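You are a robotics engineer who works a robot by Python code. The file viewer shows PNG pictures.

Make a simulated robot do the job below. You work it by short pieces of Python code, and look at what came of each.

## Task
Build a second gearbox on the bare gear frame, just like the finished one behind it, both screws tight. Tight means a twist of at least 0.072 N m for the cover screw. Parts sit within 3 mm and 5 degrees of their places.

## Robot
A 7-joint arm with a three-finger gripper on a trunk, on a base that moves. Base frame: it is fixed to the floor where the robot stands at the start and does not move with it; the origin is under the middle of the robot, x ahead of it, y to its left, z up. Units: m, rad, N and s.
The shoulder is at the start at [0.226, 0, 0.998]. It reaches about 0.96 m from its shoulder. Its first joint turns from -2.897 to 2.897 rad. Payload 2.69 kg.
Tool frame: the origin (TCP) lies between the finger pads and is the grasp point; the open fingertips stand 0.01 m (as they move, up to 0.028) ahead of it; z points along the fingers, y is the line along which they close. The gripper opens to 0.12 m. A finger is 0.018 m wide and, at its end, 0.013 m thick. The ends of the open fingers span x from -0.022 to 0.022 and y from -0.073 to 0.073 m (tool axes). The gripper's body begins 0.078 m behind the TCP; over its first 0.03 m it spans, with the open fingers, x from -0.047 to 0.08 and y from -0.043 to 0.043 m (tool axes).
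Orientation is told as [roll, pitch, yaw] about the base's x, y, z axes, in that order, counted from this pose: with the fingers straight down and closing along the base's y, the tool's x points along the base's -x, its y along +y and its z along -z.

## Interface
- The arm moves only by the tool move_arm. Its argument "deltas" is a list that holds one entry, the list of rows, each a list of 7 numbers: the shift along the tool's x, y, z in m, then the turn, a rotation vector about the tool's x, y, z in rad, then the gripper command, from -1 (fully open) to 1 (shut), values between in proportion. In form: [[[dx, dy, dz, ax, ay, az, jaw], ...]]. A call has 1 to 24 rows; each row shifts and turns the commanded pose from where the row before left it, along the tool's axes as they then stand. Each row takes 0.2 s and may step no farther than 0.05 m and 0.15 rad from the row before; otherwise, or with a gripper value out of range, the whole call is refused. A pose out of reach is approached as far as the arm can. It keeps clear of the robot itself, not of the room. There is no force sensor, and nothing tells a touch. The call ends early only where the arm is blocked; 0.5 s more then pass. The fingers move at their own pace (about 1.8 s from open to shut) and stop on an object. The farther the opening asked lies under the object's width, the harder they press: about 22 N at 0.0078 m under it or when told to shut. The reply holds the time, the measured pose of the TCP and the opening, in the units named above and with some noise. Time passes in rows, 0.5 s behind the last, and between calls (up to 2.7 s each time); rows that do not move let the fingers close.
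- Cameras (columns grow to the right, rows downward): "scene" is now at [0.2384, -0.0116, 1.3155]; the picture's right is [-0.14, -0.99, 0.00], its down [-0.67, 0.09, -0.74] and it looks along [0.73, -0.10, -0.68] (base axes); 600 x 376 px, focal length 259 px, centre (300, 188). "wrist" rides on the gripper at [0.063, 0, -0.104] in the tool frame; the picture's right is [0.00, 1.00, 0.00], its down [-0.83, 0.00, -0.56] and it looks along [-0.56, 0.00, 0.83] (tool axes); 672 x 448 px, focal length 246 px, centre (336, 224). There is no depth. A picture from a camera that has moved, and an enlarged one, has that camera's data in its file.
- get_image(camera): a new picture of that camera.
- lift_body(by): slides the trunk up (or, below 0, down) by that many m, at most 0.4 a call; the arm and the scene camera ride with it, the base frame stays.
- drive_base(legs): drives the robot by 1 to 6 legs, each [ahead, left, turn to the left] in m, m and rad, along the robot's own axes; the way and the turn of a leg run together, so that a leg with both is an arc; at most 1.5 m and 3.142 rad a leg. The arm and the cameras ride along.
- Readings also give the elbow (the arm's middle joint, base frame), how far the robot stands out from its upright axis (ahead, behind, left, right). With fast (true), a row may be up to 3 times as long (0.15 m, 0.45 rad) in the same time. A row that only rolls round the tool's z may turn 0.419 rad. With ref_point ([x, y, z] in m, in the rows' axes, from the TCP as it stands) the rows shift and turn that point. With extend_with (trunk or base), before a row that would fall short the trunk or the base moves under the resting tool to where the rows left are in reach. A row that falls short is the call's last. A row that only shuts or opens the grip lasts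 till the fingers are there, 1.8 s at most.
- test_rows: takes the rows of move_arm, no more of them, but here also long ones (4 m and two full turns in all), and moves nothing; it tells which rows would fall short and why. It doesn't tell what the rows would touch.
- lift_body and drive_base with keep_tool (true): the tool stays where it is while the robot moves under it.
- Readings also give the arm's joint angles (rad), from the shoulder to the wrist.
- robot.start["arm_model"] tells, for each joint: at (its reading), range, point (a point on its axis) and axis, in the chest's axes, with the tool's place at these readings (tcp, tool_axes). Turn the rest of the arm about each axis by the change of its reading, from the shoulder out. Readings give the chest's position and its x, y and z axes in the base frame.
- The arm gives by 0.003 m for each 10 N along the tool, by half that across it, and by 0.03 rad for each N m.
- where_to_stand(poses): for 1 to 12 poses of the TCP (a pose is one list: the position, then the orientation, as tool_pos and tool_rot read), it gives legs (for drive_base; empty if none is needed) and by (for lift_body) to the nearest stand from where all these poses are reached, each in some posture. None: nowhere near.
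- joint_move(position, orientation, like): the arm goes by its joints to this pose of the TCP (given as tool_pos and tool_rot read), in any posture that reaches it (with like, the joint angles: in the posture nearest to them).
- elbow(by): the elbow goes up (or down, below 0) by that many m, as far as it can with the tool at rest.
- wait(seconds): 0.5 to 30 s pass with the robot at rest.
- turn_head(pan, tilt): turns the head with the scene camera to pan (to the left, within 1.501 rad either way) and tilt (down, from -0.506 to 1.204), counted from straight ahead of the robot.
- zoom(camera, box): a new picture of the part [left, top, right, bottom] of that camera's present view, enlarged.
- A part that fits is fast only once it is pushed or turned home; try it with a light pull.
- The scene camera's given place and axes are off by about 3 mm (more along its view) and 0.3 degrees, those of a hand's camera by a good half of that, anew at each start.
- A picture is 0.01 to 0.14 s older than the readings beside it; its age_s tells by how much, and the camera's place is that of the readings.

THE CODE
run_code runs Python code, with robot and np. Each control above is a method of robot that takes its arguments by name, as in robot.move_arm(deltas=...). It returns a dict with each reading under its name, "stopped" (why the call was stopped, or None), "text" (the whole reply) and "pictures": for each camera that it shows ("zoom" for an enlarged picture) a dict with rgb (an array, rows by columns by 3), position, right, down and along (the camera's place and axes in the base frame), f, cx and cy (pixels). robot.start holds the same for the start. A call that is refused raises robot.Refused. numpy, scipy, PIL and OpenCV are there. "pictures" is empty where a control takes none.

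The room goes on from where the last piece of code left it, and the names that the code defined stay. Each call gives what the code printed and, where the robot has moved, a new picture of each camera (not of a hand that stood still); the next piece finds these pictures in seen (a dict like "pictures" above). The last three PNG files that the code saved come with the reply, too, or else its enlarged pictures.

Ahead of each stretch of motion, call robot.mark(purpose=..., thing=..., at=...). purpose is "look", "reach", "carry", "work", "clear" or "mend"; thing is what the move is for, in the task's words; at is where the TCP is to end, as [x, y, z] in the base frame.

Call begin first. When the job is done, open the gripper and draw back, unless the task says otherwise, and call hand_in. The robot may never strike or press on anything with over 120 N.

Request:
begin()

```text
The code runs in /workdir/runs/start0.
t: 0.0
tool_pos: [0.554, -0.1499, 1.0331]
tool_rot: [0.0, -0.002, 0.0]
opening: 0.1198
joint angles: [-0.654, 1.883, 0.998, 1.993, 1.019, 1.922, 1.611]
elbow: [0.5127, 0.1822, 1.127]
trunk travel left (down, up): [-0.575, 0.038]
robot x, y, heading: [0.0032, -0.0006, -0.005]
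stands out: [0.609, 0.306, 0.306, 0.306]
chest position: [0.1258, -0.0001, 0.9982]
chest axes: [[1.0, 0.0, 0.0], [0.0, 1.0, 0.0], [0.0, 0.0, 1.0]]
head pan, tilt: [-0.14, 0.744]
at 0 s; pictures: scene, wrist
```

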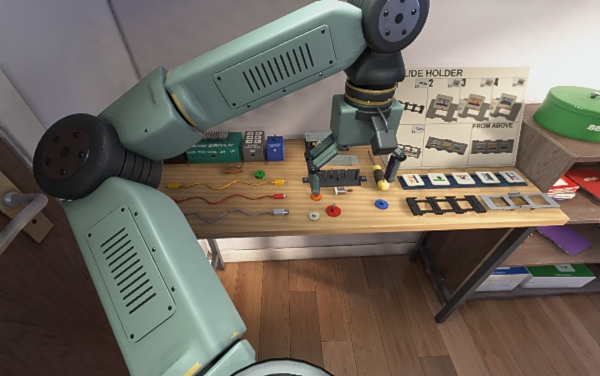

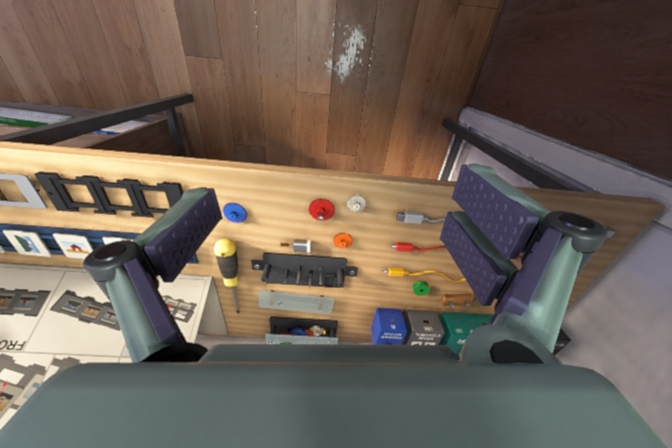

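```python
print(robot.start.keys())
for k,v in robot.start.items():
    if k!='pictures': print(k, v)
for c,p in robot.start['pictures'].items():
    print(c,{k:(v if k!='rgb' else v.shape) for k,v in p.items()})
r=robot.zoom(camera='scene',box=[290,125,410,230])
r=robot.zoom(camera='wrist',box=[210,185,390,350])
```

```text
dict_keys(['stopped', 'text', 't', 'tool_pos', 'tool_rot', 'opening', 'joint angles', 'elbow', 'trunk travel left (down, up)', 'robot x, y, heading', 'stands out', 'chest position', 'chest axes', 'head pan, tilt', 'pictures', 'arm_model'])
stopped None
text t: 0.0
tool_pos: [0.554, -0.1499, 1.0331]
tool_rot: [0.0, -0.002, 0.0]
opening: 0.1198
joint angles: [-0.654, 1.883, 0.998, 1.993, 1.019, 1.922, 1.611]
elbow: [0.5127, 0.1822, 1.127]
trunk travel left (down, up): [-0.575, 0.038]
robot x, y, heading: [0.0032, -0.0006, -0.005]
stands out: [0.609, 0.306, 0.306, 0.306]
chest position: [0.1258, -0.0001, 0.9982]
chest axes: [[1.0, 0.0, 0.0], [0.0, 1.0, 0.0], [0.0, 0.0, 1.0]]
head pan, tilt: [-0.14, 0.744]
t 0.0
tool_pos [0.554, -0.1499, 1.0331]
tool_rot [0.0, -0.002, 0.0]
opening 0.1198
joint angles [-0.654, 1.883, 0.998, 1.993, 1.019, 1.922, 1.611]
elbow [0.5127, 0.1822, 1.127]
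trunk travel left (down, up) [-0.575, 0.038]
robot x, y, heading [0.0032, -0.0006, -0.005]
stands out [0.609, 0.306, 0.306, 0.306]
chest position [0.1258, -0.0001, 0.9982]
chest axes [[1.0, 0.0, 0.0], [0.0, 1.0, 0.0], [0.0, 0.0, 1.0]]
head pan, tilt [-0.14, 0.744]
arm_model {'at': [-0.6538, 1.88304, 0.99798, 1.99282, 1.01962, 1.92213, 1.61024], 'range': [[-2.86234, 2.86234], [-1.15192, 2.16421], [-2.56563, 2.56563], [0.03491, 2.56563], [-2.86234, 2.86234], [-2.00713, 2.00713], [-3.00197, 3.00197]], 'point': [[0.1, 0.0, 0.1], [0.1, 0.0, 0.0], [0.1816, 0.0625, 0.0332], [0.3853, 0.1813, 0.1288], [0.4193, 0.0807, 0.1858], [0.4282, -0.1489, 0.2702], [0.4282, -0.149, 0.2002]], 'axis': [[0.0, 0.0, -1.0], [0.6082, -0.7938, 0.0], [0.7554, 0.5788, 0.3073], [0.5346, -0.2731, -0.7998], [0.0363, -0.938, 0.3446], [0.9993, 0.0386, 0.0], [0.0, -0.0005, -1.0]], 'slides': [False, False, False, False, False, False, False], 'tcp': [0.4282, -0.149, 0.0348], 'tool_axes': [[-1.0, 0.0007, 0.0], [0.0007, 1.0, -0.0005], [0.0, -0.0005, -1.0]]}
scene {'position': array([ 0.2384, -0.0116,  1.3155]), 'right': array([-0.1397, -0.9902,  0.    ]), 'down': array([-0.6696,  0.0945, -0.7366]), 'along': array([ 0.7294, -0.1029, -0.6763]), 'f': 259.4, 'cx': 300.0, 'cy': 188.0, 'age_s': 0.109, 'rgb': (376, 600, 3)}
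wrist {'position': array([ 0.4927, -0.1477,  1.1363]), 'right': array([-4.1e-03,  1.0e+00,  5.0e-04]), 'down': array([0.8302, 0.0031, 0.5574]), 'along': array([ 0.5574,  0.0027, -0.8302]), 'f': 246.3, 'cx': 336.0, 'cy': 224.0, 'age_s': 0.122, 'rgb': (448, 672, 3)}
at 0 s; pictures: 002_zoom.png, 003_zoom.png
```

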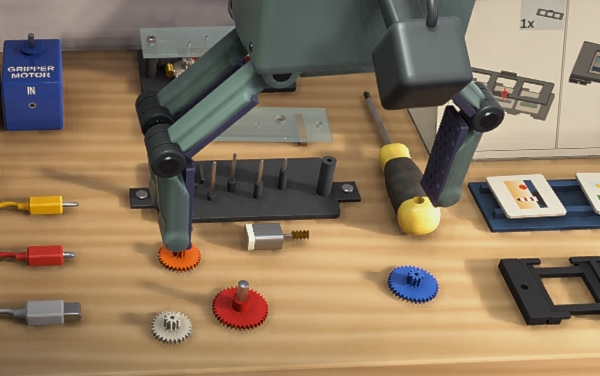

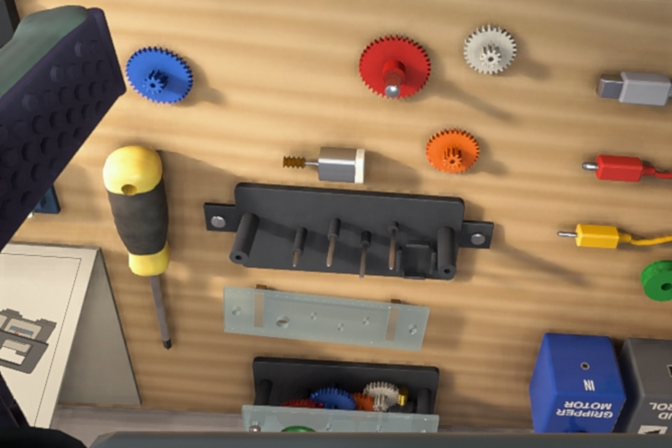

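```python
from PIL import Image
def save(r,name,key='zoom'):
    Image.fromarray(r['pictures'][key]['rgb']).save(name)
    return r['pictures'][key]
z1=robot.zoom(camera='wrist',box=[245,235,365,315])['pictures']['zoom']
z2=robot.zoom(camera='wrist',box=[390,260,502,335])['pictures']['zoom']
z3=robot.zoom(camera='scene',box=[190,130,300,199])['pictures']['zoom']
print({k:(v if k!='rgb' else v.shape) for k,v in z1.items()})
```

```text
{'position': array([ 0.4927, -0.1477,  1.1363]), 'right': array([-4.1e-03,  1.0e+00,  5.0e-04]), 'down': array([0.8302, 0.0031, 0.5574]), 'along': array([ 0.5574,  0.0027, -0.8302]), 'f': 1379.5, 'cx': 509.6, 'cy': -61.6, 'age_s': 0.122, 'rgb': (448, 672, 3)}
at 0 s; pictures: 004_zoom.png, 005_zoom.png, 006_zoom.png
```

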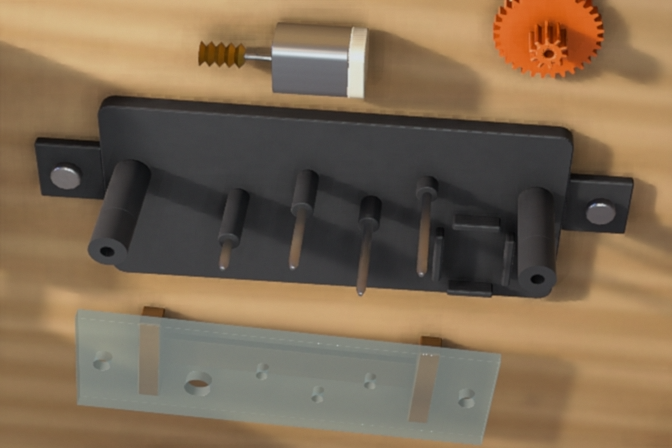

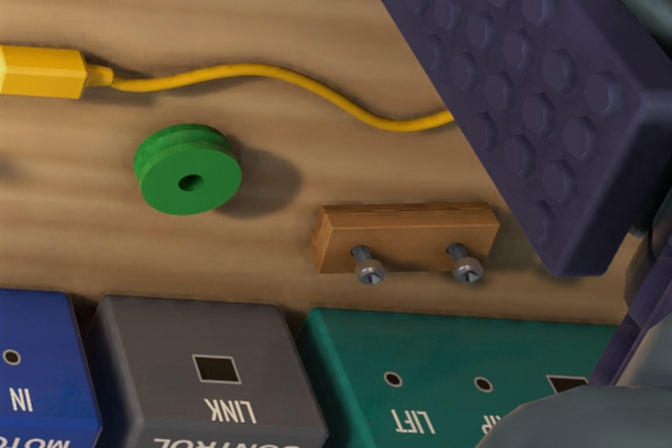

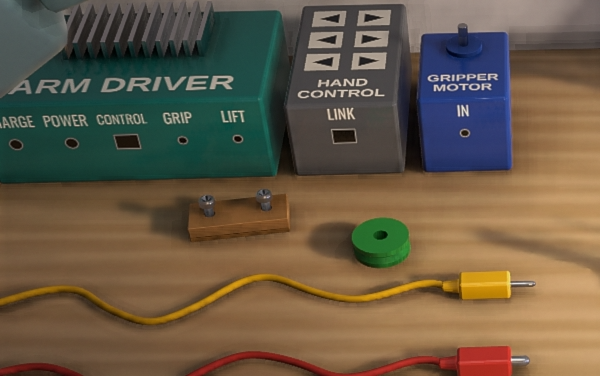

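```python
z4=robot.zoom(camera='wrist',box=[250,295,350,361])['pictures']['zoom']
z5=robot.zoom(camera='scene',box=[295,125,375,175])['pictures']['zoom']
z6=robot.zoom(camera='scene',box=[295,162,395,225])['pictures']['zoom']
```

```text
at 0 s; pictures: 007_zoom.png, 008_zoom.png, 009_zoom.png
```

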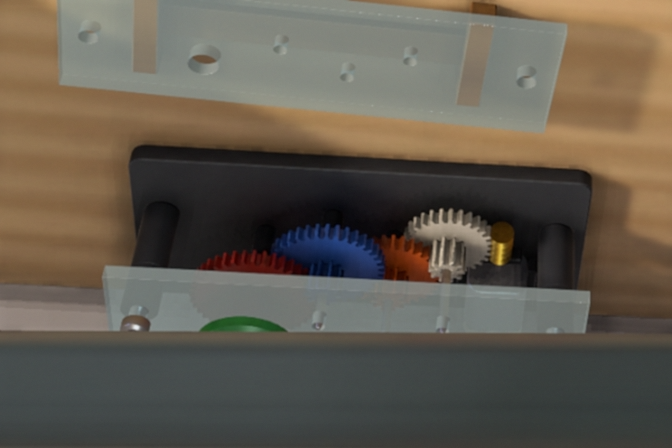

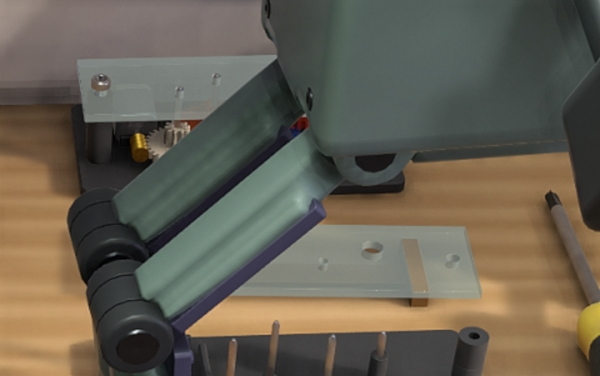

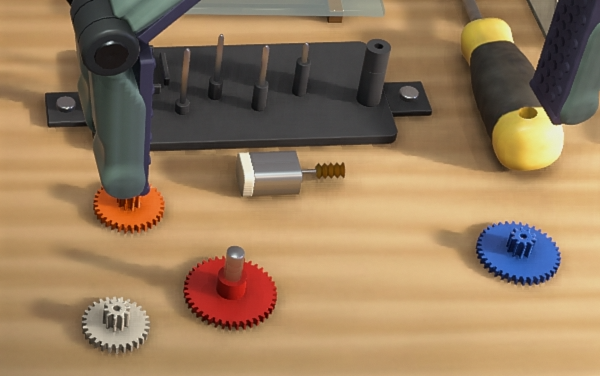

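```python
from scipy.spatial.transform import Rotation as Rot
import cv2
np.set_printoptions(precision=4,suppress=True,linewidth=150)
def ray(p,u,v):
    d=np.array(p['along'])+np.array(p['right'])*(u-p['cx'])/p['f']+np.array(p['down'])*(v-p['cy'])/p['f']
    return np.array(p['position']),d/np.linalg.norm(d)
def tri(*obs):
    A=np.zeros((3,3));b=np.zeros(3);rs=[]
    for p,u,v in obs:
        o,d=ray(p,u,v);M=np.eye(3)-np.outer(d,d);A+=M;b+=M@o;rs.append((o,M))
    x=np.linalg.solve(A,b)
    return x,np.array([np.linalg.norm(M@(x-o)) for o,M in rs])
def onz(p,u,v,z):
    o,d=ray(p,u,v);return o+d*(z-o[2])/d[2]
def proj(p,X):
    d=np.array(X)-np.array(p['position']);w=d@np.array(p['along'])
    return np.array([p['cx']+p['f']*(d@np.array(p['right']))/w,p['cy']+p['f']*(d@np.array(p['down']))/w])
print('boltL',tri((z6,65,102),(z1,600,211)))
print('boltR',tri((z6,409,91),(z1,65,177)))
print('postR',tri((z6,378,45),(z1,107,251)))
print('pin4',tri((z6,306,44),(z1,223,268)))
print('pin3',tri((z6,266,45),(z1,293,268)))
print('pin2',tri((z6,221,35),(z1,360,294)))
print('pin1',tri((z6,187,48),(z1,422,275)))
print('worm tip',tri((z6,345,170),(z1,198,53)))
print('screwA',tri((z3,264,193),(z2,370,272)))
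print('screwB',tri((z3,207,199),(z2,468,270)))
print('pulley',tri((z3,380,235),(z2,190,182)))
print('cover hole',tri((z5,371,246),(z1,197,385)))
print('cover hole R',tri((z5,452,258),(z1,101,363)))
```

```text
boltL (array([ 0.8385, -0.1144,  0.7926]), array([0.0012, 0.0012]))
boltR (array([ 0.826 , -0.2969,  0.7894]), array([0.0021, 0.0021]))
postR (array([ 0.8373, -0.2793,  0.813 ]), array([0.0017, 0.0017]))
pin4 (array([ 0.8477, -0.2431,  0.8101]), array([0.0007, 0.0007]))
pin3 (array([ 0.8324, -0.2162,  0.8243]), array([0.0008, 0.0008]))
pin2 (array([ 0.8441, -0.1953,  0.8243]), array([0.0005, 0.0005]))
pin1 (array([ 0.8296, -0.1741,  0.8295]), array([0.0006, 0.0006]))
worm tip (array([ 0.7695, -0.2445,  0.7918]), array([0.0016, 0.0016]))
screwA (array([0.9099, 0.0899, 0.8133]), array([0.0011, 0.0011]))
screwB (array([0.907 , 0.1219, 0.8147]), array([0.0011, 0.0011]))
pulley (array([0.8772, 0.0252, 0.8019]), array([0.0005, 0.0005]))
cover hole (array([ 0.9582, -0.2727,  0.7719]), array([0.0011, 0.0011]))
cover hole R (array([ 0.9612, -0.3153,  0.7585]), array([0.0011, 0.0011]))
at 0 s; pictures: none, as the robot has not moved
```

```python
for i in range(4):
    r=robot.get_image(camera='wrist')
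    p=r['pictures']['wrist']
    print(list(r.keys()) if i==0 else '', r.get('tool_pos'),r.get('tool_rot'),p['position'],p['right'],p['along'])
print(r['text'])
S0=robot.start['pictures']['scene'];W0=robot.start['pictures']['wrist']
for nm,(u,v) in dict(edge1=(300,235),edge2=(500,226),butt=(384,188),tip=(369,146),back=(295,138)).items():
    print(nm,onz(S0,u,v,0.785))
for nm,(u,v) in dict(edge1=(200,158),edge2=(440,181),butt=(226,240),tip=(238,312),back=(360,343)).items():
    print(nm,onz(W0,u,v,0.785))
print(robot.where_to_stand(poses=[[0.92,-0.22,0.82,0,0,0],[0.91,0.12,0.83,0,0,0],[0.84,-0.28,1.0,0,0,0],[0.72,-0.3,0.81,0,0,0]]))
```

```text
['stopped', 'text', 'taken', 'pictures'] None None [ 0.4927 -0.1477  1.1363] [-0.0041  1.      0.0005] [ 0.5574  0.0027 -0.8302]
 None None [ 0.4927 -0.1477  1.1363] [-0.0041  1.      0.0005] [ 0.5574  0.0027 -0.8302]
 None None [ 0.4927 -0.1477  1.1363] [-0.0041  1.      0.0005] [ 0.5574  0.0027 -0.8302]
 None None [ 0.4927 -0.1477  1.1363] [-0.0041  1.      0.0005] [ 0.5574  0.0027 -0.8302]
taken
edge1 [ 0.6368 -0.0678  0.785 ]
edge2 [ 0.5926 -0.5883  0.785 ]
butt [ 0.7751 -0.3438  0.785 ]
tip [ 1.0009 -0.375   0.785 ]
back [ 1.0934 -0.1129  0.785 ]
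edge1 [ 0.6136 -0.345   0.785 ]
edge2 [0.6483 0.0131 0.785 ]
butt [ 0.7639 -0.344   0.785 ]
tip [ 0.9689 -0.367   0.785 ]
back [ 1.0928 -0.084   0.785 ]
{'stopped': None, 'text': 'legs: [[0.15, -0.075, 0.0]]\nby: 0.0', 'legs': [[0.15, -0.075, 0.0]], 'by': 0.0, 'pictures': {}}
at 0 s; pictures: scene, wrist
```

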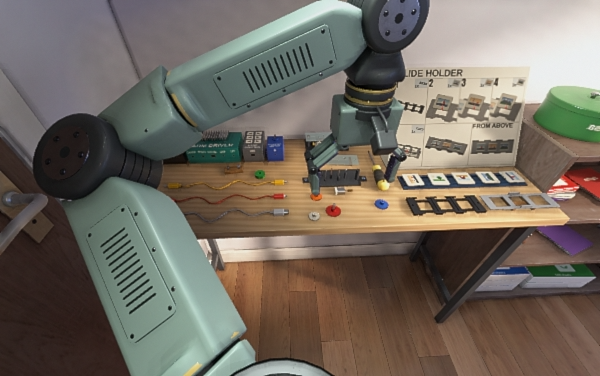

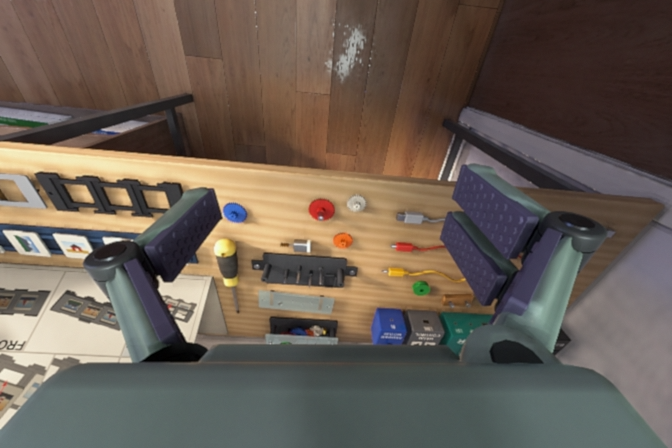

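```python
robot.mark(purpose='reach',thing='motor',at=[0.704,-0.225,1.033])
r=robot.drive_base(legs=[[0.15,-0.075,0.0]])
print(r['text'])
W1=robot.get_image(camera='wrist')['pictures']['wrist']
print({k:v for k,v in W1.items() if k!='rgb'})
```

```text
t: 1.7
tool_pos: [0.7039, -0.2231, 1.0339]
tool_rot: [0.0, -0.002, -0.002]
opening: 0.1198
joint angles: [-0.654, 1.883, 0.998, 1.993, 1.019, 1.922, 1.611]
elbow: [0.6632, 0.1058, 1.1283]
trunk travel left (down, up): [-0.575, 0.038]
robot x, y, heading: [0.1507, -0.0725, -0.003]
stands out: [0.609, 0.306, 0.306, 0.306]
chest position: [0.2753, -0.0745, 0.9982]
chest axes: [[1.0, -0.0001, -0.0002], [0.0001, 1.0, 0.0001], [0.0002, -0.0001, 1.0]]
head pan, tilt: [-0.14, 0.744]
{'position': array([ 0.6416, -0.2236,  1.1369]), 'right': array([-0.0031,  1.    , -0.0015]), 'down': array([0.8328, 0.0033, 0.5535]), 'along': array([ 0.5535,  0.0005, -0.8328]), 'f': 246.3, 'cx': 336.0, 'cy': 224.0, 'age_s': 0.118}
at 2 s; pictures: scene, wrist
```

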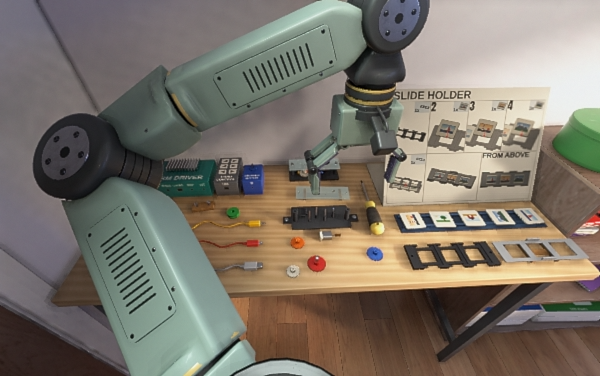

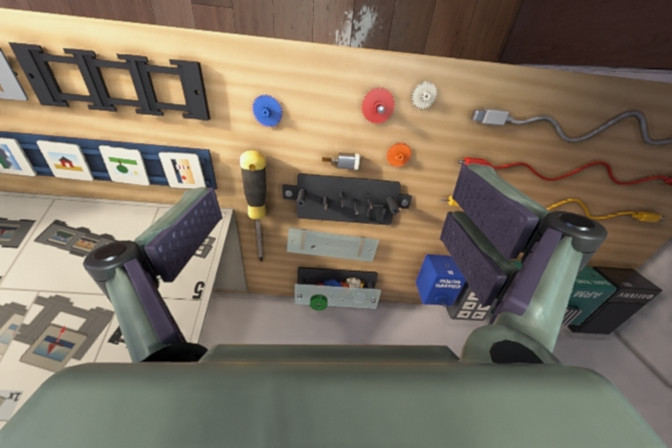

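```python
def Z(cam,box): return robot.zoom(camera=cam,box=box)['pictures']['zoom']
a1=Z('wrist',[282,252,394,327])
a2=Z('wrist',[278,145,418,238])
a3=Z('wrist',[310,80,445,170])
```

```text
at 2 s; pictures: 019_zoom.png, 020_zoom.png, 021_zoom.png
```

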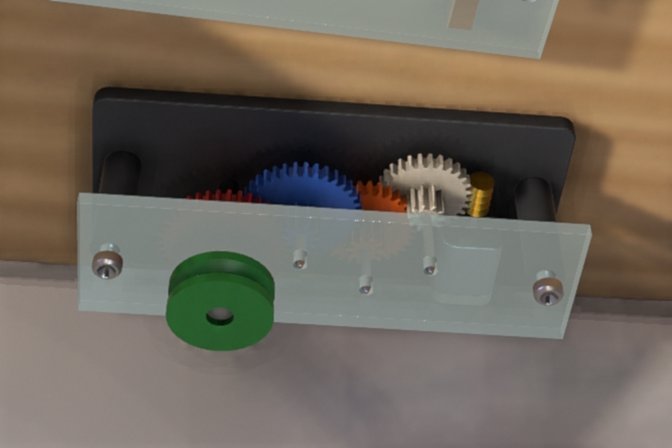

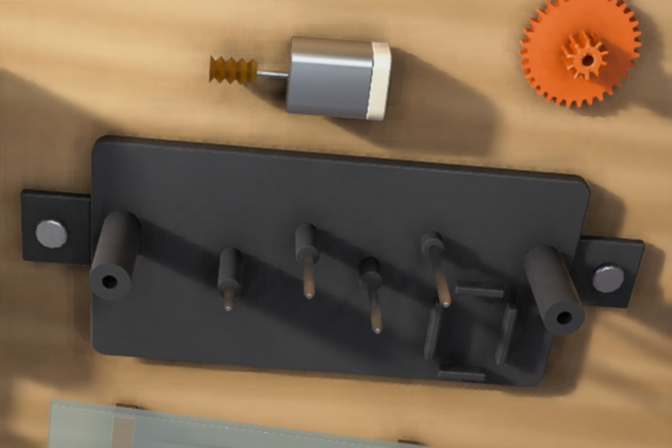

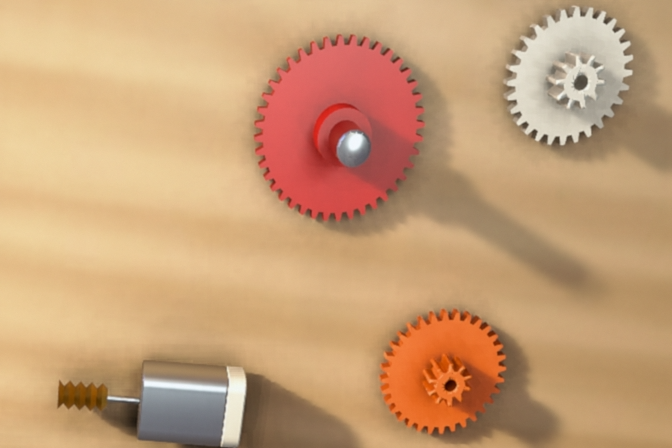

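```python
b1=Z('scene',[275,150,375,213])
b2=Z('scene',[272,185,372,248])
b3=Z('scene',[280,220,390,289])
```

```text
at 2 s; pictures: 022_zoom.png, 023_zoom.png, 024_zoom.png
```

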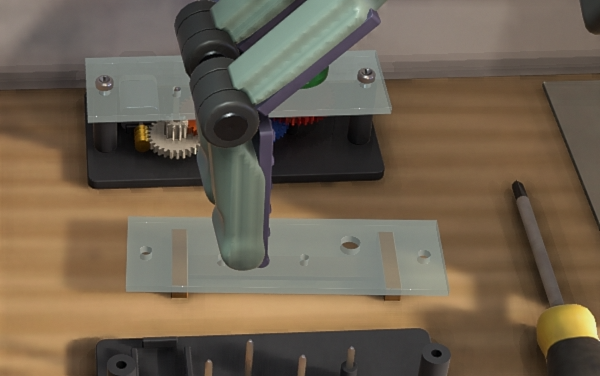

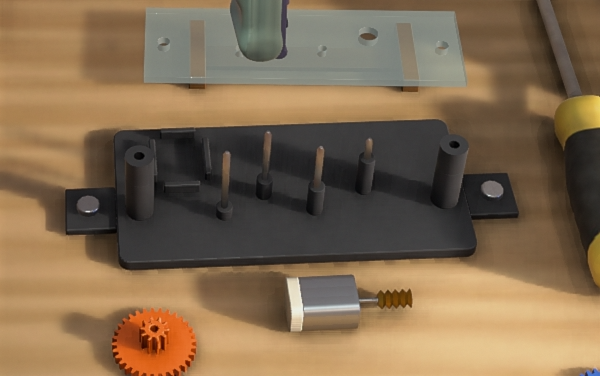

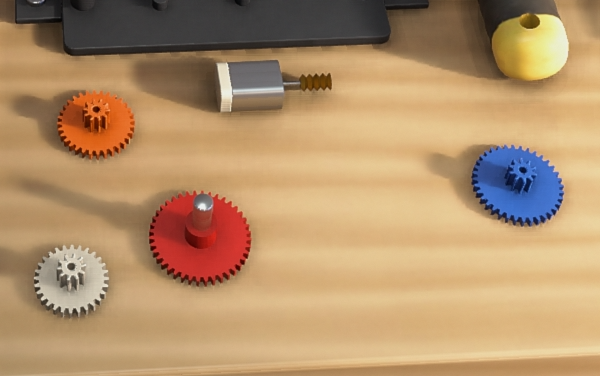

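```python
from scipy.optimize import least_squares
R0=np.diag([-1.,1,-1])
def Rtool(rpy): return Rot.from_euler('xyz',rpy).as_matrix()@R0
def rpy_of(R): return Rot.from_matrix(R@R0.T).as_euler('xyz')
AM=robot.start['arm_model']
def fk(r):
    q=np.array(r['joint angles'])-np.array(AM['at'])
    p=np.array(AM['tcp']);R=np.array(AM['tool_axes']).T
    R=Rot.from_matrix(R).as_matrix()
    for i in range(6,-1,-1):
        a=np.array(AM['axis'][i]);a=a/np.linalg.norm(a);Q=Rot.from_rotvec(a*q[i]).as_matrix();c=np.array(AM['point'][i])
        p=c+Q@(p-c);R=Q@R
    C=Rot.from_matrix(np.array(r['chest axes']).T).as_matrix()
    return np.array(r['chest position'])+C@p,C@R
rd0=robot.start; rd1=r
def camR(p): return Rot.from_matrix(np.array([p['right'],p['down'],p['along']]).T).as_matrix()
for rd,W in((rd0,W0),(rd1,W1)):
    p,R=fk(rd);print(p,rpy_of(R),rd['tool_pos'],rd['tool_rot'])
    Rr=Rtool(rd['tool_rot'])
    print(' cam in tool(read)',Rr.T@(W['position']-np.array(rd['tool_pos'])),(Rr.T@camR(W)).T.ravel())
    print(' cam in tool(fk)',R.T@(W['position']-p),(R.T@camR(W)).T.ravel())
print(b1['position'],b1['right'],b1['along'])
```

```text
[ 0.5539 -0.1491  1.033 ] [-0.0006  0.0006 -0.0016] [0.554, -0.1499, 1.0331] [0.0, -0.002, 0.0]
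 cam in tool(read) [ 0.0611  0.0022 -0.1033] [ 0.0041  1.     -0.0005 -0.8313  0.0031 -0.5558 -0.5558  0.0027  0.8313]
 cam in tool(fk) [ 0.0612  0.0012 -0.1033] [ 0.0057  1.     -0.0011 -0.8299  0.0041 -0.5579 -0.5579  0.0041  0.8299]
[ 0.7033 -0.2235  1.0329] [-0.0005  0.0008 -0.0017] [0.7039, -0.2231, 1.0339] [0.0, -0.002, -0.002]
 cam in tool(read) [ 0.0621 -0.0006 -0.1031] [ 0.0051  1.      0.0014 -0.8339  0.005  -0.5519 -0.5519  0.0016  0.8339]
 cam in tool(fk) [ 0.0618 -0.0002 -0.104 ] [ 0.0048  1.      0.001  -0.8324  0.0045 -0.5542 -0.5542  0.0018  0.8324]
[ 0.3882 -0.0855  1.3155] [-0.1398 -0.9902  0.    ] [ 0.7292 -0.103  -0.6765]
at 2 s; pictures: none, as the robot has not moved
```

```python
ST={}  # stations
OBS=[]
MW_p=np.array([0.0622,0.0003,-0.1038]); MW_R=Rot.from_matrix(np.array([[0.003,1,0],[-0.831,0.003,-0.556],[-0.556,0.002,0.831]]).T).as_matrix()
def st_w(name,rd):
    p,R=fk(rd);ST[name]=dict(t='w',p=p,R=R,rd=rd)
def st_s(name,pic):
    ST[name]=dict(t='s',p=np.array(pic['position']),R=camR(pic))
def ob(st,pic,pts,s=1.2):
    for k,(u,v) in pts.items(): OBS.append((st,k,(u-pic['cx'])/pic['f'],(v-pic['cy'])/pic['f'],s/pic['f']))
st_w('W0',rd0);st_w('W1',rd1);st_s('S0',S0);st_s('S1',b1)
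ob('S0',z6,dict(boltL=(65,102),boltR=(409,91),postR=(378,45),pin4=(306,44),pin3=(266,45),pin2=(221,35),pin1=(187,48),wtip=(345,170),white=(117,309),blue=(523,236),redtop=(235,250)))
ob('W0',z1,dict(boltL=(600,211),boltR=(65,177),postR=(107,251),postL=(537,279),pin4=(223,268),pin3=(293,268),pin2=(360,294),pin1=(422,275),wtip=(198,53),orange=(548,54),chR=(102,361),chB=(198,384),chL=(466,399)))
ob('S0',z3,dict(screwA=(264,193),screwB=(207,199),pulley=(380,235)))
ob('W0',z2,dict(screwA=(370,272),screwB=(468,270),pulley=(190,182)))
ob('S0',z5,dict(mscrewL=(100,79)))
ob('W1',a1,dict(mscrewL=(548,296),mscrewR=(106,269),mpul=(220,315),mcFL=(591,226),mcFR=(78,194),mcBR=(79,310),mcBL=(563,338)))
ob('W1',a2,dict(boltL=(609,279),boltR=(51,234),postR=(109,282),postL=(564,318),pin4=(228,308),pin3=(309,296),pin2=(377,331),pin1=(446,304),wtip=(209,68),orange=(587,61)))
ob('W1',a3,dict(white=(581,81),orange=(451,386),wtip=(58,393),redtop=(354,150)))
ob('S1',b1,dict(mscrewL=(105,80),mscrewR=(367,72),mcFL=(86,115),mcFR=(392,108),mcBR=(374,50),mcBL=(85,58),postR=(436,353),postL=(121,365),pin2=(249,341),pin4=(351,347)))
ob('S1',b2,dict(boltL=(87,204),boltR=(492,188),postR=(455,144),postL=(138,156),pin4=(369,139),pin3=(320,147),pin2=(267,132),pin1=(226,152),wtip=(412,297),orange=(154,328)))
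ob('S1',b3,dict(white=(71,266),orange=(96,109),blue=(522,170),wtip=(331,81),redtop=(203,199)))
def campose(name,sol):
    s=ST[name];d=sol['d'].get(name,np.zeros(6))
    if s['t']=='w':
        R=Rot.from_rotvec(d[3:]).as_matrix()@s['R'];p=s['p']+d[:3]
        return p+R@(MW_p+sol['mw'][:3]),R@MW_R@Rot.from_rotvec(sol['mw'][3:]).as_matrix()
    R=Rot.from_rotvec(d[3:]).as_matrix()@s['R']
    return s['p']+d[:3]+R@sol['ms'][:3],R@Rot.from_rotvec(sol['ms'][3:]).as_matrix()
SOL=dict(d={},mw=np.zeros(6),ms=np.zeros(6),P={})
def BA(verbose=True,sp=0.0006,sr=0.0015):
    global SOL
    from collections import Counter
    names=sorted({k for k in {o[1] for o in OBS} if len({o[0] for o in OBS if o[1]==k})>=2})
    sts=list(ST);obs=[o for o in OBS if o[1] in names]
    P0=[]
    for k in names:
        A=np.zeros((3,3));b=np.zeros(3)
        for o in obs:
            if o[1]==k:
                c,R=campose(o[0],SOL);d=R@np.array([o[2],o[3],1]);d/=np.linalg.norm(d);M=np.eye(3)-np.outer(d,d);A+=M;b+=M@c
        P0.append(np.linalg.solve(A,b))
    x0=np.r_[SOL['mw'],SOL['ms'],np.concatenate([SOL['d'].get(s,np.zeros(6)) for s in sts]),np.ravel(P0)]
    si=np.array([sts.index(o[0]) for o in obs]);pi=np.array([names.index(o[1]) for o in obs]);uv=np.array([o[2:4] for o in obs]);sg=np.array([o[4] for o in obs])
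    def un(x): return dict(mw=x[:6],ms=x[6:12],d={s:x[12+6*i:18+6*i] for i,s in enumerate(sts)},P=dict(zip(names,x[12+6*len(sts):].reshape(-1,3))))
    pri=np.r_[[.0015]*3,[.003]*3,[.003]*3,[.005]*3,np.concatenate([([sp]*3+[sr]*3) if ST[s]['t']=='w' else [.0002]*3+[.0004]*3 for s in sts])]
    def f(x):
        sol=un(x);cp=[campose(s,sol) for s in sts];C=np.array([c[0] for c in cp])[si];R=np.array([c[1] for c in cp])[si]
        P=x[12+6*len(sts):].reshape(-1,3)[pi];q=np.einsum('nij,ni->nj',R,P-C)
        return np.r_[((q[:,:2]/q[:,2:]-uv)/sg[:,None]).ravel(),x[:len(pri)]/pri]
    s=least_squares(f,x0,x_scale=0.001,loss='soft_l1',f_scale=2.0)
    SOL=un(s.x);res=s.fun[:2*len(obs)].reshape(-1,2)
    cov=np.linalg.inv(s.jac.T@s.jac);sd=np.sqrt(np.diag(cov))[len(pri):].reshape(-1,3)
    print('rms',np.sqrt((res**2).mean()),'mw',SOL['mw'],'ms',SOL['ms'])
    for o,e in zip(obs,res):
        if np.abs(e).max()>2.5: print('  bad',o[0],o[1],e)
    if verbose:
        for k,e in zip(names,sd): print(k,SOL['P'][k],(e*1000).round(1))
def fix(st,pic):
    c,R=campose(st,SOL);q=dict(pic);q.update(position=c,right=R[:,0],down=R[:,1],along=R[:,2]);return q
BA()
print(SOL['d'])
```

```text
rms 0.5228546229982046 mw [-0.0002  0.0003  0.0004 -0.0014  0.0017 -0.0005] ms [ 0.0014 -0.0008 -0.0014 -0.0021  0.005  -0.0024]
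  bad S1 mcFL [0.4606 3.8358]
blue [ 0.6962 -0.3082  0.8111] [2.9 2.4 3.8]
boltL [ 0.8243 -0.1166  0.8047] [2.  1.9 2.5]
boltR [ 0.8096 -0.293   0.8039] [2.1 1.9 2.7]
mcBL [ 1.0265 -0.1469  0.8435] [4.  2.  3.4]
mcBR [ 1.0204 -0.2976  0.8381] [7.3 2.7 5.9]
mcFL [ 0.9802 -0.1425  0.84  ] [3.5 2.  3.3]
mcFR [ 0.9617 -0.2917  0.8447] [5.9 2.4 5.4]
mscrewL [ 1.0035 -0.154   0.8459] [3.1 2.  2.9]
mscrewR [ 0.9918 -0.286   0.8461] [6.1 2.4 5.2]
orange [ 0.7512 -0.1357  0.8118] [1.8 1.8 2.3]
pin1 [ 0.8111 -0.174   0.8441] [2.  1.8 2.3]
pin2 [ 0.8209 -0.1933  0.8428] [2.  1.8 2.4]
pin3 [ 0.809  -0.2132  0.8434] [2.  1.8 2.4]
pin4 [ 0.8179 -0.2368  0.8352] [2.  1.8 2.5]
postL [ 0.8185 -0.1385  0.8389] [2.  1.8 2.4]
postR [ 0.8076 -0.2707  0.8381] [2.  1.8 2.5]
pulley [0.8661 0.0198 0.8101] [3.1 2.1 3. ]
redtop [ 0.6904 -0.1705  0.8277] [1.7 1.7 2.1]
screwA [0.8994 0.0835 0.8198] [3.2 2.3 3. ]
screwB [0.8972 0.1152 0.8207] [3.2 2.4 3. ]
white [ 0.6776 -0.1159  0.8121] [1.7 1.8 2.1]
wtip [ 0.7553 -0.2421  0.8065] [1.8 1.8 2.4]
{'W0': array([-0.0001,  0.    , -0.    ,  0.0008, -0.0003, -0.0004]), 'W1': array([ 0.0001,  0.    , -0.    , -0.0006, -0.    ,  0.0008]), 'S0': array([ 0.    ,  0.    ,  0.    ,  0.    , -0.0001,  0.0001]), 'S1': array([-0.    , -0.    , -0.    , -0.    ,  0.0001, -0.0001])}
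at 2 s; pictures: none, as the robot has not moved
```

```python
from PIL import ImageDraw
def show(pic,name,box=None,k=2,gam=1.0,pts=None,grid=None,polys=None):
    im=pic['rgb'].astype(np.float32)/255
    im=(np.clip(im,0,1)**gam*255).astype(np.uint8)
    if box is None: box=[0,0,im.shape[1],im.shape[0]]
    I=Image.fromarray(im).crop(box).resize((int((box[2]-box[0])*k),int((box[3]-box[1])*k)),Image.BICUBIC)
    d=ImageDraw.Draw(I)
    T=lambda u,v:((u-box[0])*k,(v-box[1])*k)
    if grid:
        for u in range(-(-box[0]//grid)*grid,box[2],grid):
            x,_=T(u,0);d.line([x,0,x,8],fill='yellow');d.text((x+2,8),str(u),fill='yellow')
            for v in range(-(-box[1]//grid)*grid,box[3],grid):
                x,y=T(u,v);d.point([x,y],fill='yellow');d.point([x+1,y],fill='yellow')
        for v in range(-(-box[1]//grid)*grid,box[3],grid):
            _,y=T(0,v);d.line([0,y,8,y],fill='yellow');d.text((10,y-5),str(v),fill='yellow')
    for (u,v) in (pts if pts is not None else []):
        x,y=T(u,v);d.line([x-5,y,x+5,y],fill='cyan');d.line([x,y-5,x,y+5],fill='cyan')
    for pl in (polys or []):
        d.line([T(*q) for q in pl],fill='magenta')
    I.save(name)
c1=Z('wrist',[350,185,410,225]);c2=Z('scene',[285,198,325,223]);c3=Z('wrist',[315,145,369,181])
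show(c1,'c1.png',k=1.5,gam=0.55,grid=50);show(c2,'c2.png',k=1.5,gam=0.55,grid=50);show(c3,'c3.png',k=1.5,grid=50)
```

```text
at 2 s; pictures: c1.png, c2.png, c3.png
```

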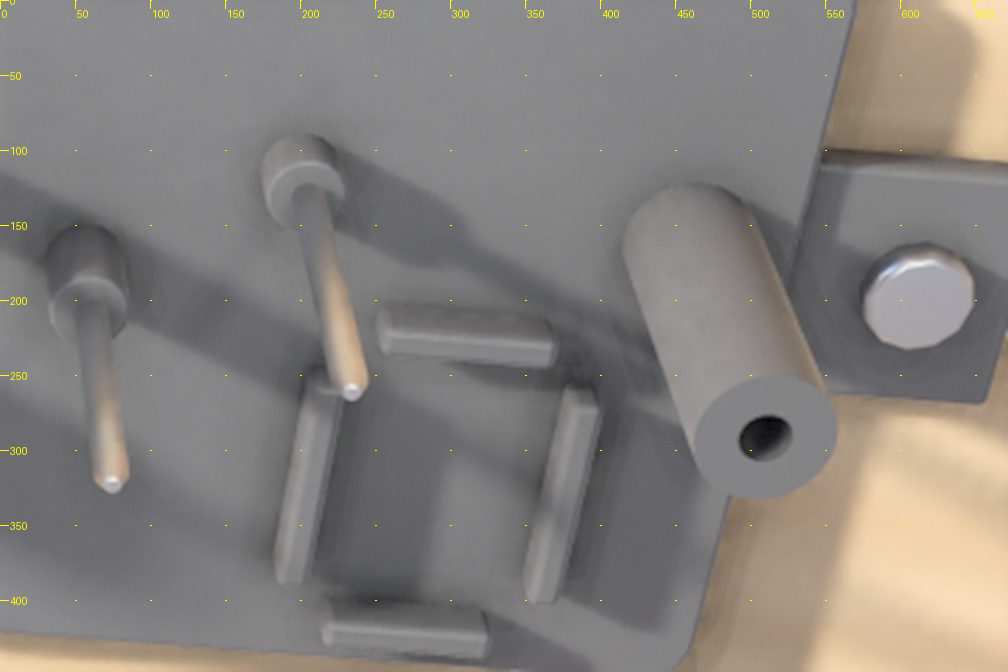

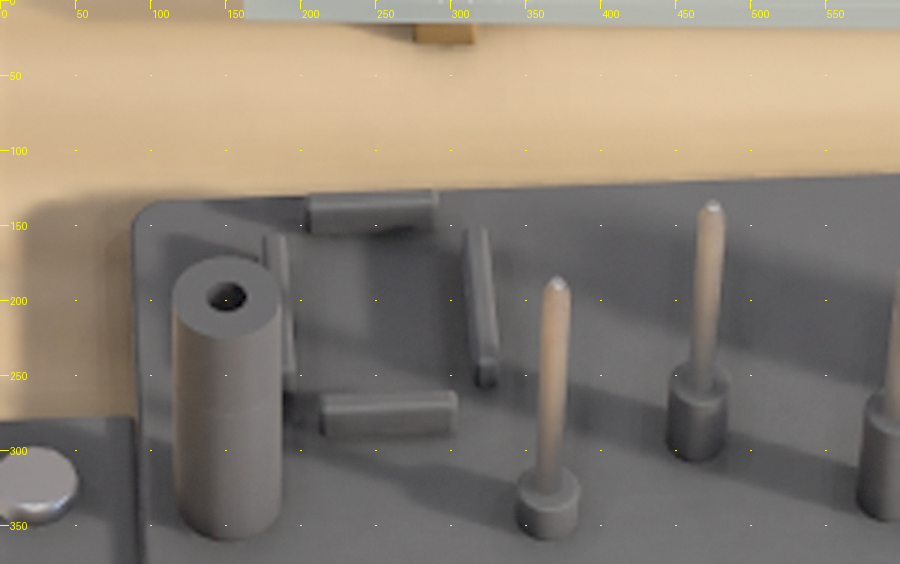

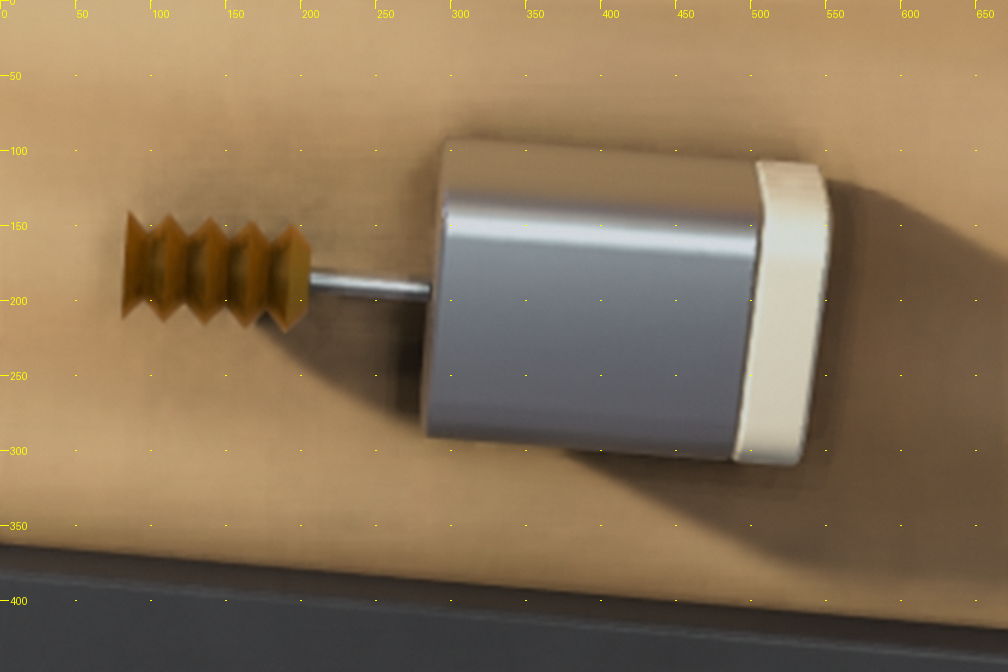

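```python
ob('W1',c1,dict(pin1=(234,261),pin2=(75,323),postL=(510,291),fwL=(369,233),fwR=(254,227),bwL=(323,425),bwR=(216,420),rwF=(218,263),rwB=(194,385)),s=2)
ob('S1',c2,dict(pin1=(371,189),pin2=(475,138),postL=(151,198),fwL=(214,268),fwR=(303,266),bwL=(206,134),bwR=(290,132),rwF=(325,241),rwB=(316,154)),s=2)
BA(verbose=False)
P=SOL['P']
def frame():
    global FO,EU,EV,FY
    P=SOL['P'];FO=(P['postL']+P['postR'])/2;FO[2]=0;EU=P['postL']-P['postR'];EU[2]=0;EU/=np.linalg.norm(EU);EV=np.array([EU[1],-EU[0],0]);FY=np.arctan2(EV[1],EV[0])
frame()
def uvz(X): return np.array([(X-FO)@EU,(X-FO)@EV,X[2]])
def xyz(u,v,z): return FO+EU*u+EV*v+np.array([0,0,z])
print(FO,FY)
for k in 'postL postR pin1 pin2 pin3 pin4 fwL fwR bwL bwR rwF rwB wtip'.split(): print(k,uvz(P[k]))
C1=fix('W1',c1);C3=fix('W1',c3)
for z in (0.807,0.809):
    print(z,[uvz(onz(C1,u,v,z)) for u,v in[(388,268),(360,398)]])
for u,v,z in [(83,177,.8075),(205,185,.8075),(287,193,.8075),(293,160,.815),(285,288,.815),(550,175,.815),(533,308,.815),(297,93,.803),(546,112,.803)]:
    print((u,v),onz(C3,u,v,z))
# gear sizes
A3=fix('W1',a3)
for nm,a,b,z in [('white',(505,85),(634,70),.803),('red',(254,130),(426,125),.803),('orange',(380,372),(507,368),.803)]:
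    print(nm,np.linalg.norm(onz(A3,*a,z)-onz(A3,*b,z)))
A1=fix('W1',a1)
print('model worm',onz(A1,482,178,.812),'screwL',P['mscrewL'],'R',P['mscrewR'])
```

```text
rms 0.5128092082175222 mw [-0.0001  0.0004  0.0006 -0.0018  0.0014 -0.0003] ms [ 0.0015 -0.0016 -0.0016 -0.003   0.0049 -0.0023]
  bad S1 mcFL [0.455  4.0333]
[ 0.813  -0.2047  0.    ] -0.08237298255730019
postL [0.0663 0.     0.839 ]
postR [-0.0663  0.      0.8382]
pin1 [ 0.0302 -0.0041  0.8437]
pin2 [0.012  0.0068 0.843 ]
pin3 [-0.0089 -0.0032  0.8435]
pin4 [-0.0317  0.0075  0.8353]
fwL [0.055  0.0094 0.8097]
fwR [0.0396 0.0107 0.808 ]
bwL [0.0545 0.041  0.8095]
bwR [0.0395 0.0424 0.808 ]
rwF [0.0355 0.0166 0.8079]
rwB [0.0353 0.0365 0.8084]
wtip [-0.0421 -0.0544  0.8066]
0.807 [array([0.0593, 0.0161, 0.807 ]), array([0.0595, 0.0375, 0.807 ])]
0.809 [array([0.0588, 0.015 , 0.809 ]), array([0.059 , 0.0363, 0.809 ])]
(83, 177) [ 0.7554 -0.2419  0.8075]
(205, 185) [ 0.7562 -0.2285  0.8075]
(287, 193) [ 0.7571 -0.2195  0.8075]
(293, 160) [ 0.7508 -0.2189  0.815 ]
(285, 288) [ 0.7651 -0.2197  0.815 ]
(550, 175) [ 0.7524 -0.1914  0.815 ]
(533, 308) [ 0.7674 -0.1924  0.815 ]
(297, 93) [ 0.7475 -0.2184  0.803 ]
(546, 112) [ 0.7495 -0.191   0.803 ]
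white 0.030784425454474015
red 0.042452566668067425
orange 0.03477526538754337
model worm [ 0.9895 -0.1718  0.812 ] screwL [ 1.0039 -0.1541  0.8456] R [ 0.9926 -0.2863  0.8454]
at 2 s; pictures: none, as the robot has not moved
```

```python
from scipy.spatial.transform import Slerp
from scipy.interpolate import CubicSpline, PchipInterpolator
CMD=dict(p=fk(rd1)[0].copy(),R=fk(rd1)[1].copy(),o=0.12)
LOG=[]
def jaw(o): return float(np.clip(1-o/0.06,-1,1))
def Ry(yaw,pitch=0,roll=0): # hand down, own tilt first, then yaw
    return Rtool([roll,pitch,yaw])
def rows_from(poses):
    p,R=CMD['p'],CMD['R'];rows=[]
    for P_,R_,o in poses:
        rows.append([*map(float,R.T@(P_-p)),*map(float,Rot.from_matrix(R.T@R_).as_rotvec()),jaw(o)]);p,R=P_,R_
    return rows
def send(poses,quiet=False):
    global RD
    for i in range(0,len(poses),24):
        ch=poses[i:i+24];r=robot.move_arm(deltas=[rows_from(ch)])
        CMD.update(p=ch[-1][0].copy(),R=ch[-1][1].copy(),o=ch[-1][2]);RD=r
        p,R=fk(r);LOG.append((dict(CMD),{k:v for k,v in r.items() if k!='pictures'}))
        if not quiet or r['stopped']:
            print('t',r['t'],'fk',p,rpy_of(R),'err mm',((p-CMD['p'])*1000).round(1),'mrad',(Rot.from_matrix(R@CMD['R'].T).as_rotvec()*1000).round(1),'open',r['opening'],'q',r['joint angles'],'stop',r['stopped'])
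        if r['stopped']: print(r['text']);break
    return r
def plan(p=None,R=None,o=None,via=(),v=0.03,w=0.13,n=None,rv=None,ospan=(0,0)):
    p0,Rs,o0=CMD['p'],CMD['R'],CMD['o']
    p=p0 if p is None else np.array(p,float);R=Rs if R is None else R;o=o0 if o is None else o
    pts=np.array([p0,*via,p],float)
    if len(via): # rounded corners
        d=pts
        for _ in range(4):
            q=[d[0]]
            for a,b in zip(d[:-1],d[1:]): q+= [0.75*a+0.25*b,0.25*a+0.75*b]
            d=np.array(q+[d[-1]])
        pts=d
    s=np.r_[0,np.cumsum(np.linalg.norm(np.diff(pts,axis=0),axis=1))];L=s[-1]
    rv=Rot.from_matrix(R@Rs.T).as_rotvec() if rv is None else np.array(rv,float)
    if n is None: n=int(np.ceil(max(1,1.25*L/v,1.25*np.linalg.norm(rv)/w)))
    t=np.arange(n+1)/n;a=0.2
    e=np.where(t<a,t*t/(2*a),np.where(t>1-a,1-a-(1-t)**2/(2*a),t-a/2))/(1-a)
    out=[]
    for k in range(1,n+1):
        P_=np.array([np.interp(e[k]*L,s,pts[:,j]) for j in range(3)]) if L>1e-9 else p
        out.append((P_,Rot.from_rotvec(rv*e[k]).as_matrix()@Rs,o if t[k]>ospan[0] else o0))
    return out
def go(*a,**k): return send(plan(*a,**k))
yawM=np.pi/2-0.076
robot.mark(purpose='reach',thing='motor',at=[0.7585,-0.201,0.89])
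r=go([0.7585,-0.201,0.89],Ry(yawM),0.04)
st_w('W2',r)
d1=Z('wrist',[0,0,672,448])
```

```text
t 5.2 fk [ 0.7588 -0.2015  0.8894] [ 0.0039 -0.0003  1.4978] err mm [ 0.3 -0.5 -0.6] mrad [0.6 3.9 3. ] open 0.0394 q [-0.78, 1.892, 1.398, 2.082, 1.204, 1.56, 0.316] stop None
at 5 s; pictures: scene, wrist, 029_zoom.png
```

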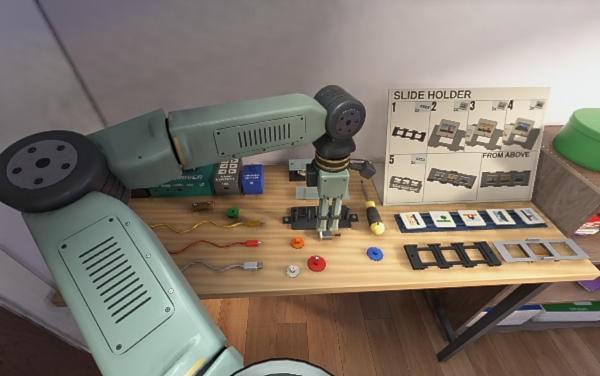

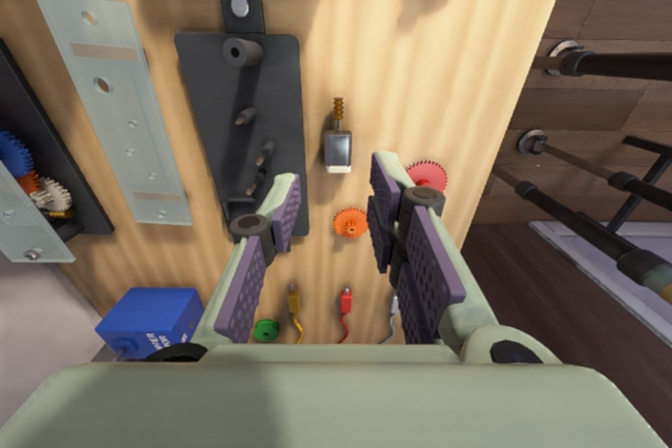

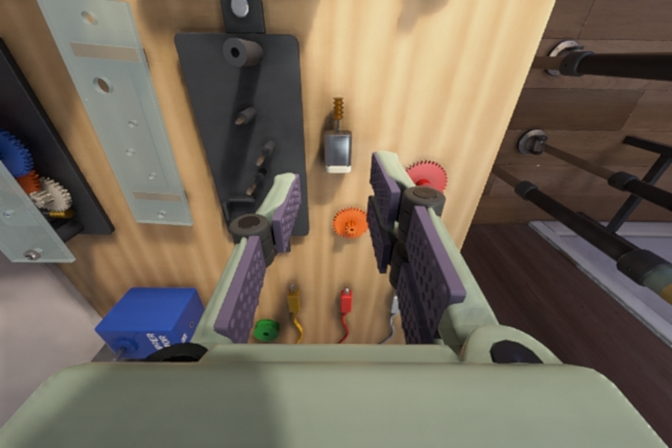

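```python
d1=Z('wrist',[255,90,455,224]);d2=Z('wrist',[150,0,360,140]);d3=Z('wrist',[0,0,336,224])
show(d1,'c1.png',k=1.5,grid=50);show(d2,'c2.png',k=1.5,gam=0.7,grid=50);show(d3,'c3.png',k=1.5,grid=50)
```

```text
at 5 s; pictures: c1.png, c2.png, c3.png
```

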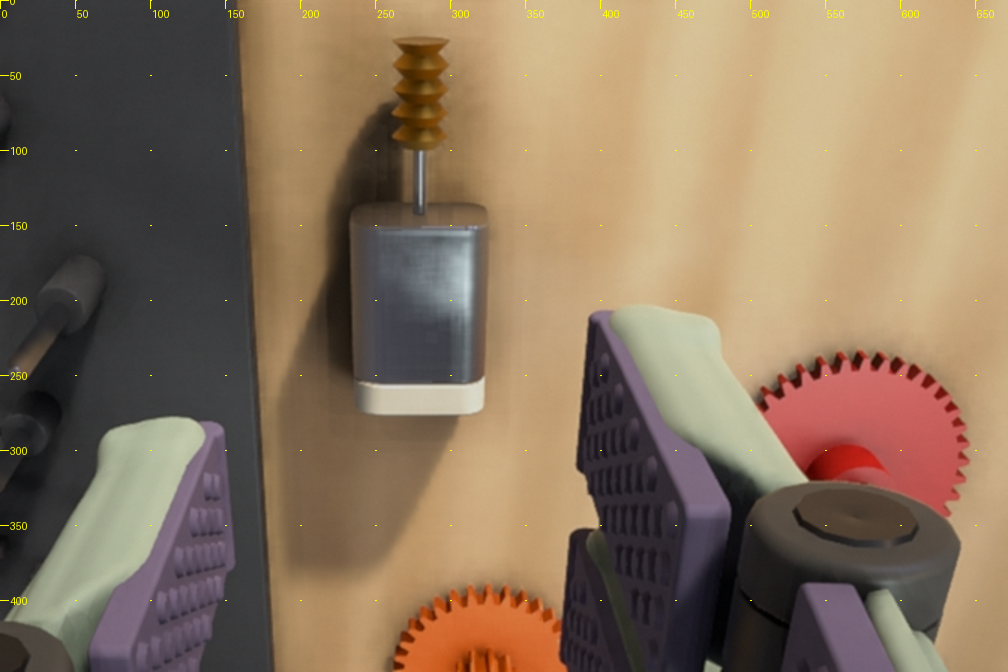

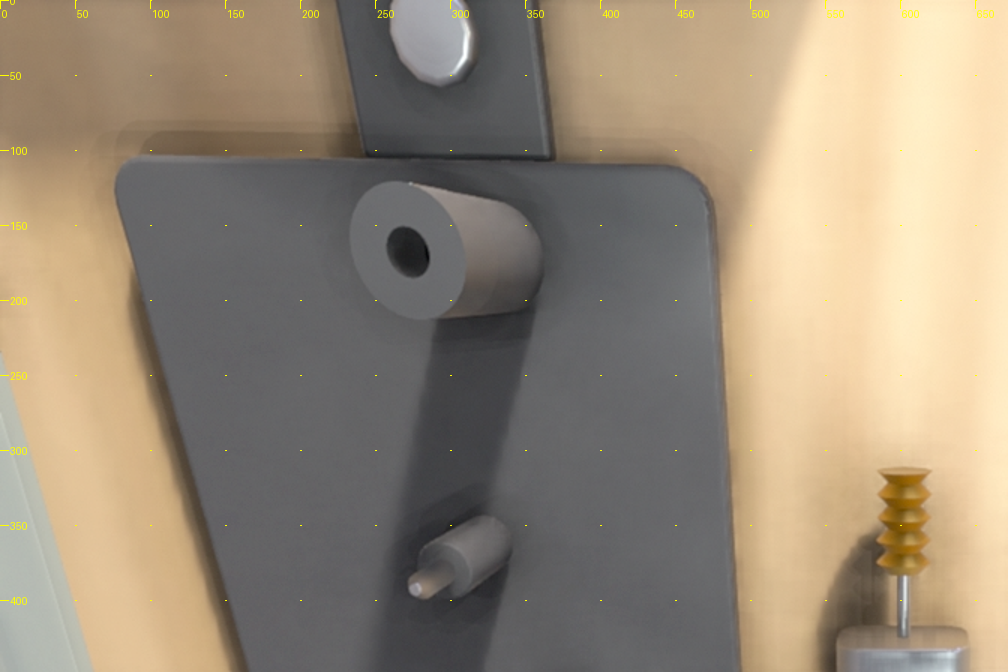

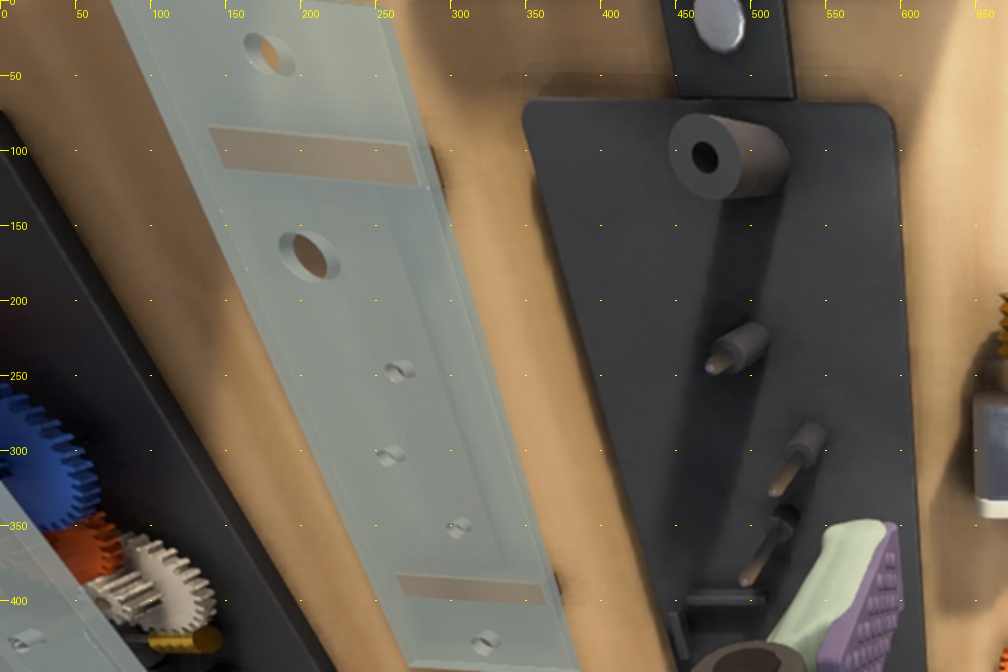

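```python
d4=Z('wrist',[0,120,220,267]);d5=Z('scene',[285,190,375,247]);d6=Z('wrist',[200,125,440,285])
show(d4,'c1.png',k=1.5,grid=50);show(d5,'c2.png',k=1.5,grid=50);show(d6,'c3.png',k=1.5,gam=0.7,grid=50)
```

```text
at 5 s; pictures: c1.png, c2.png, c3.png
```

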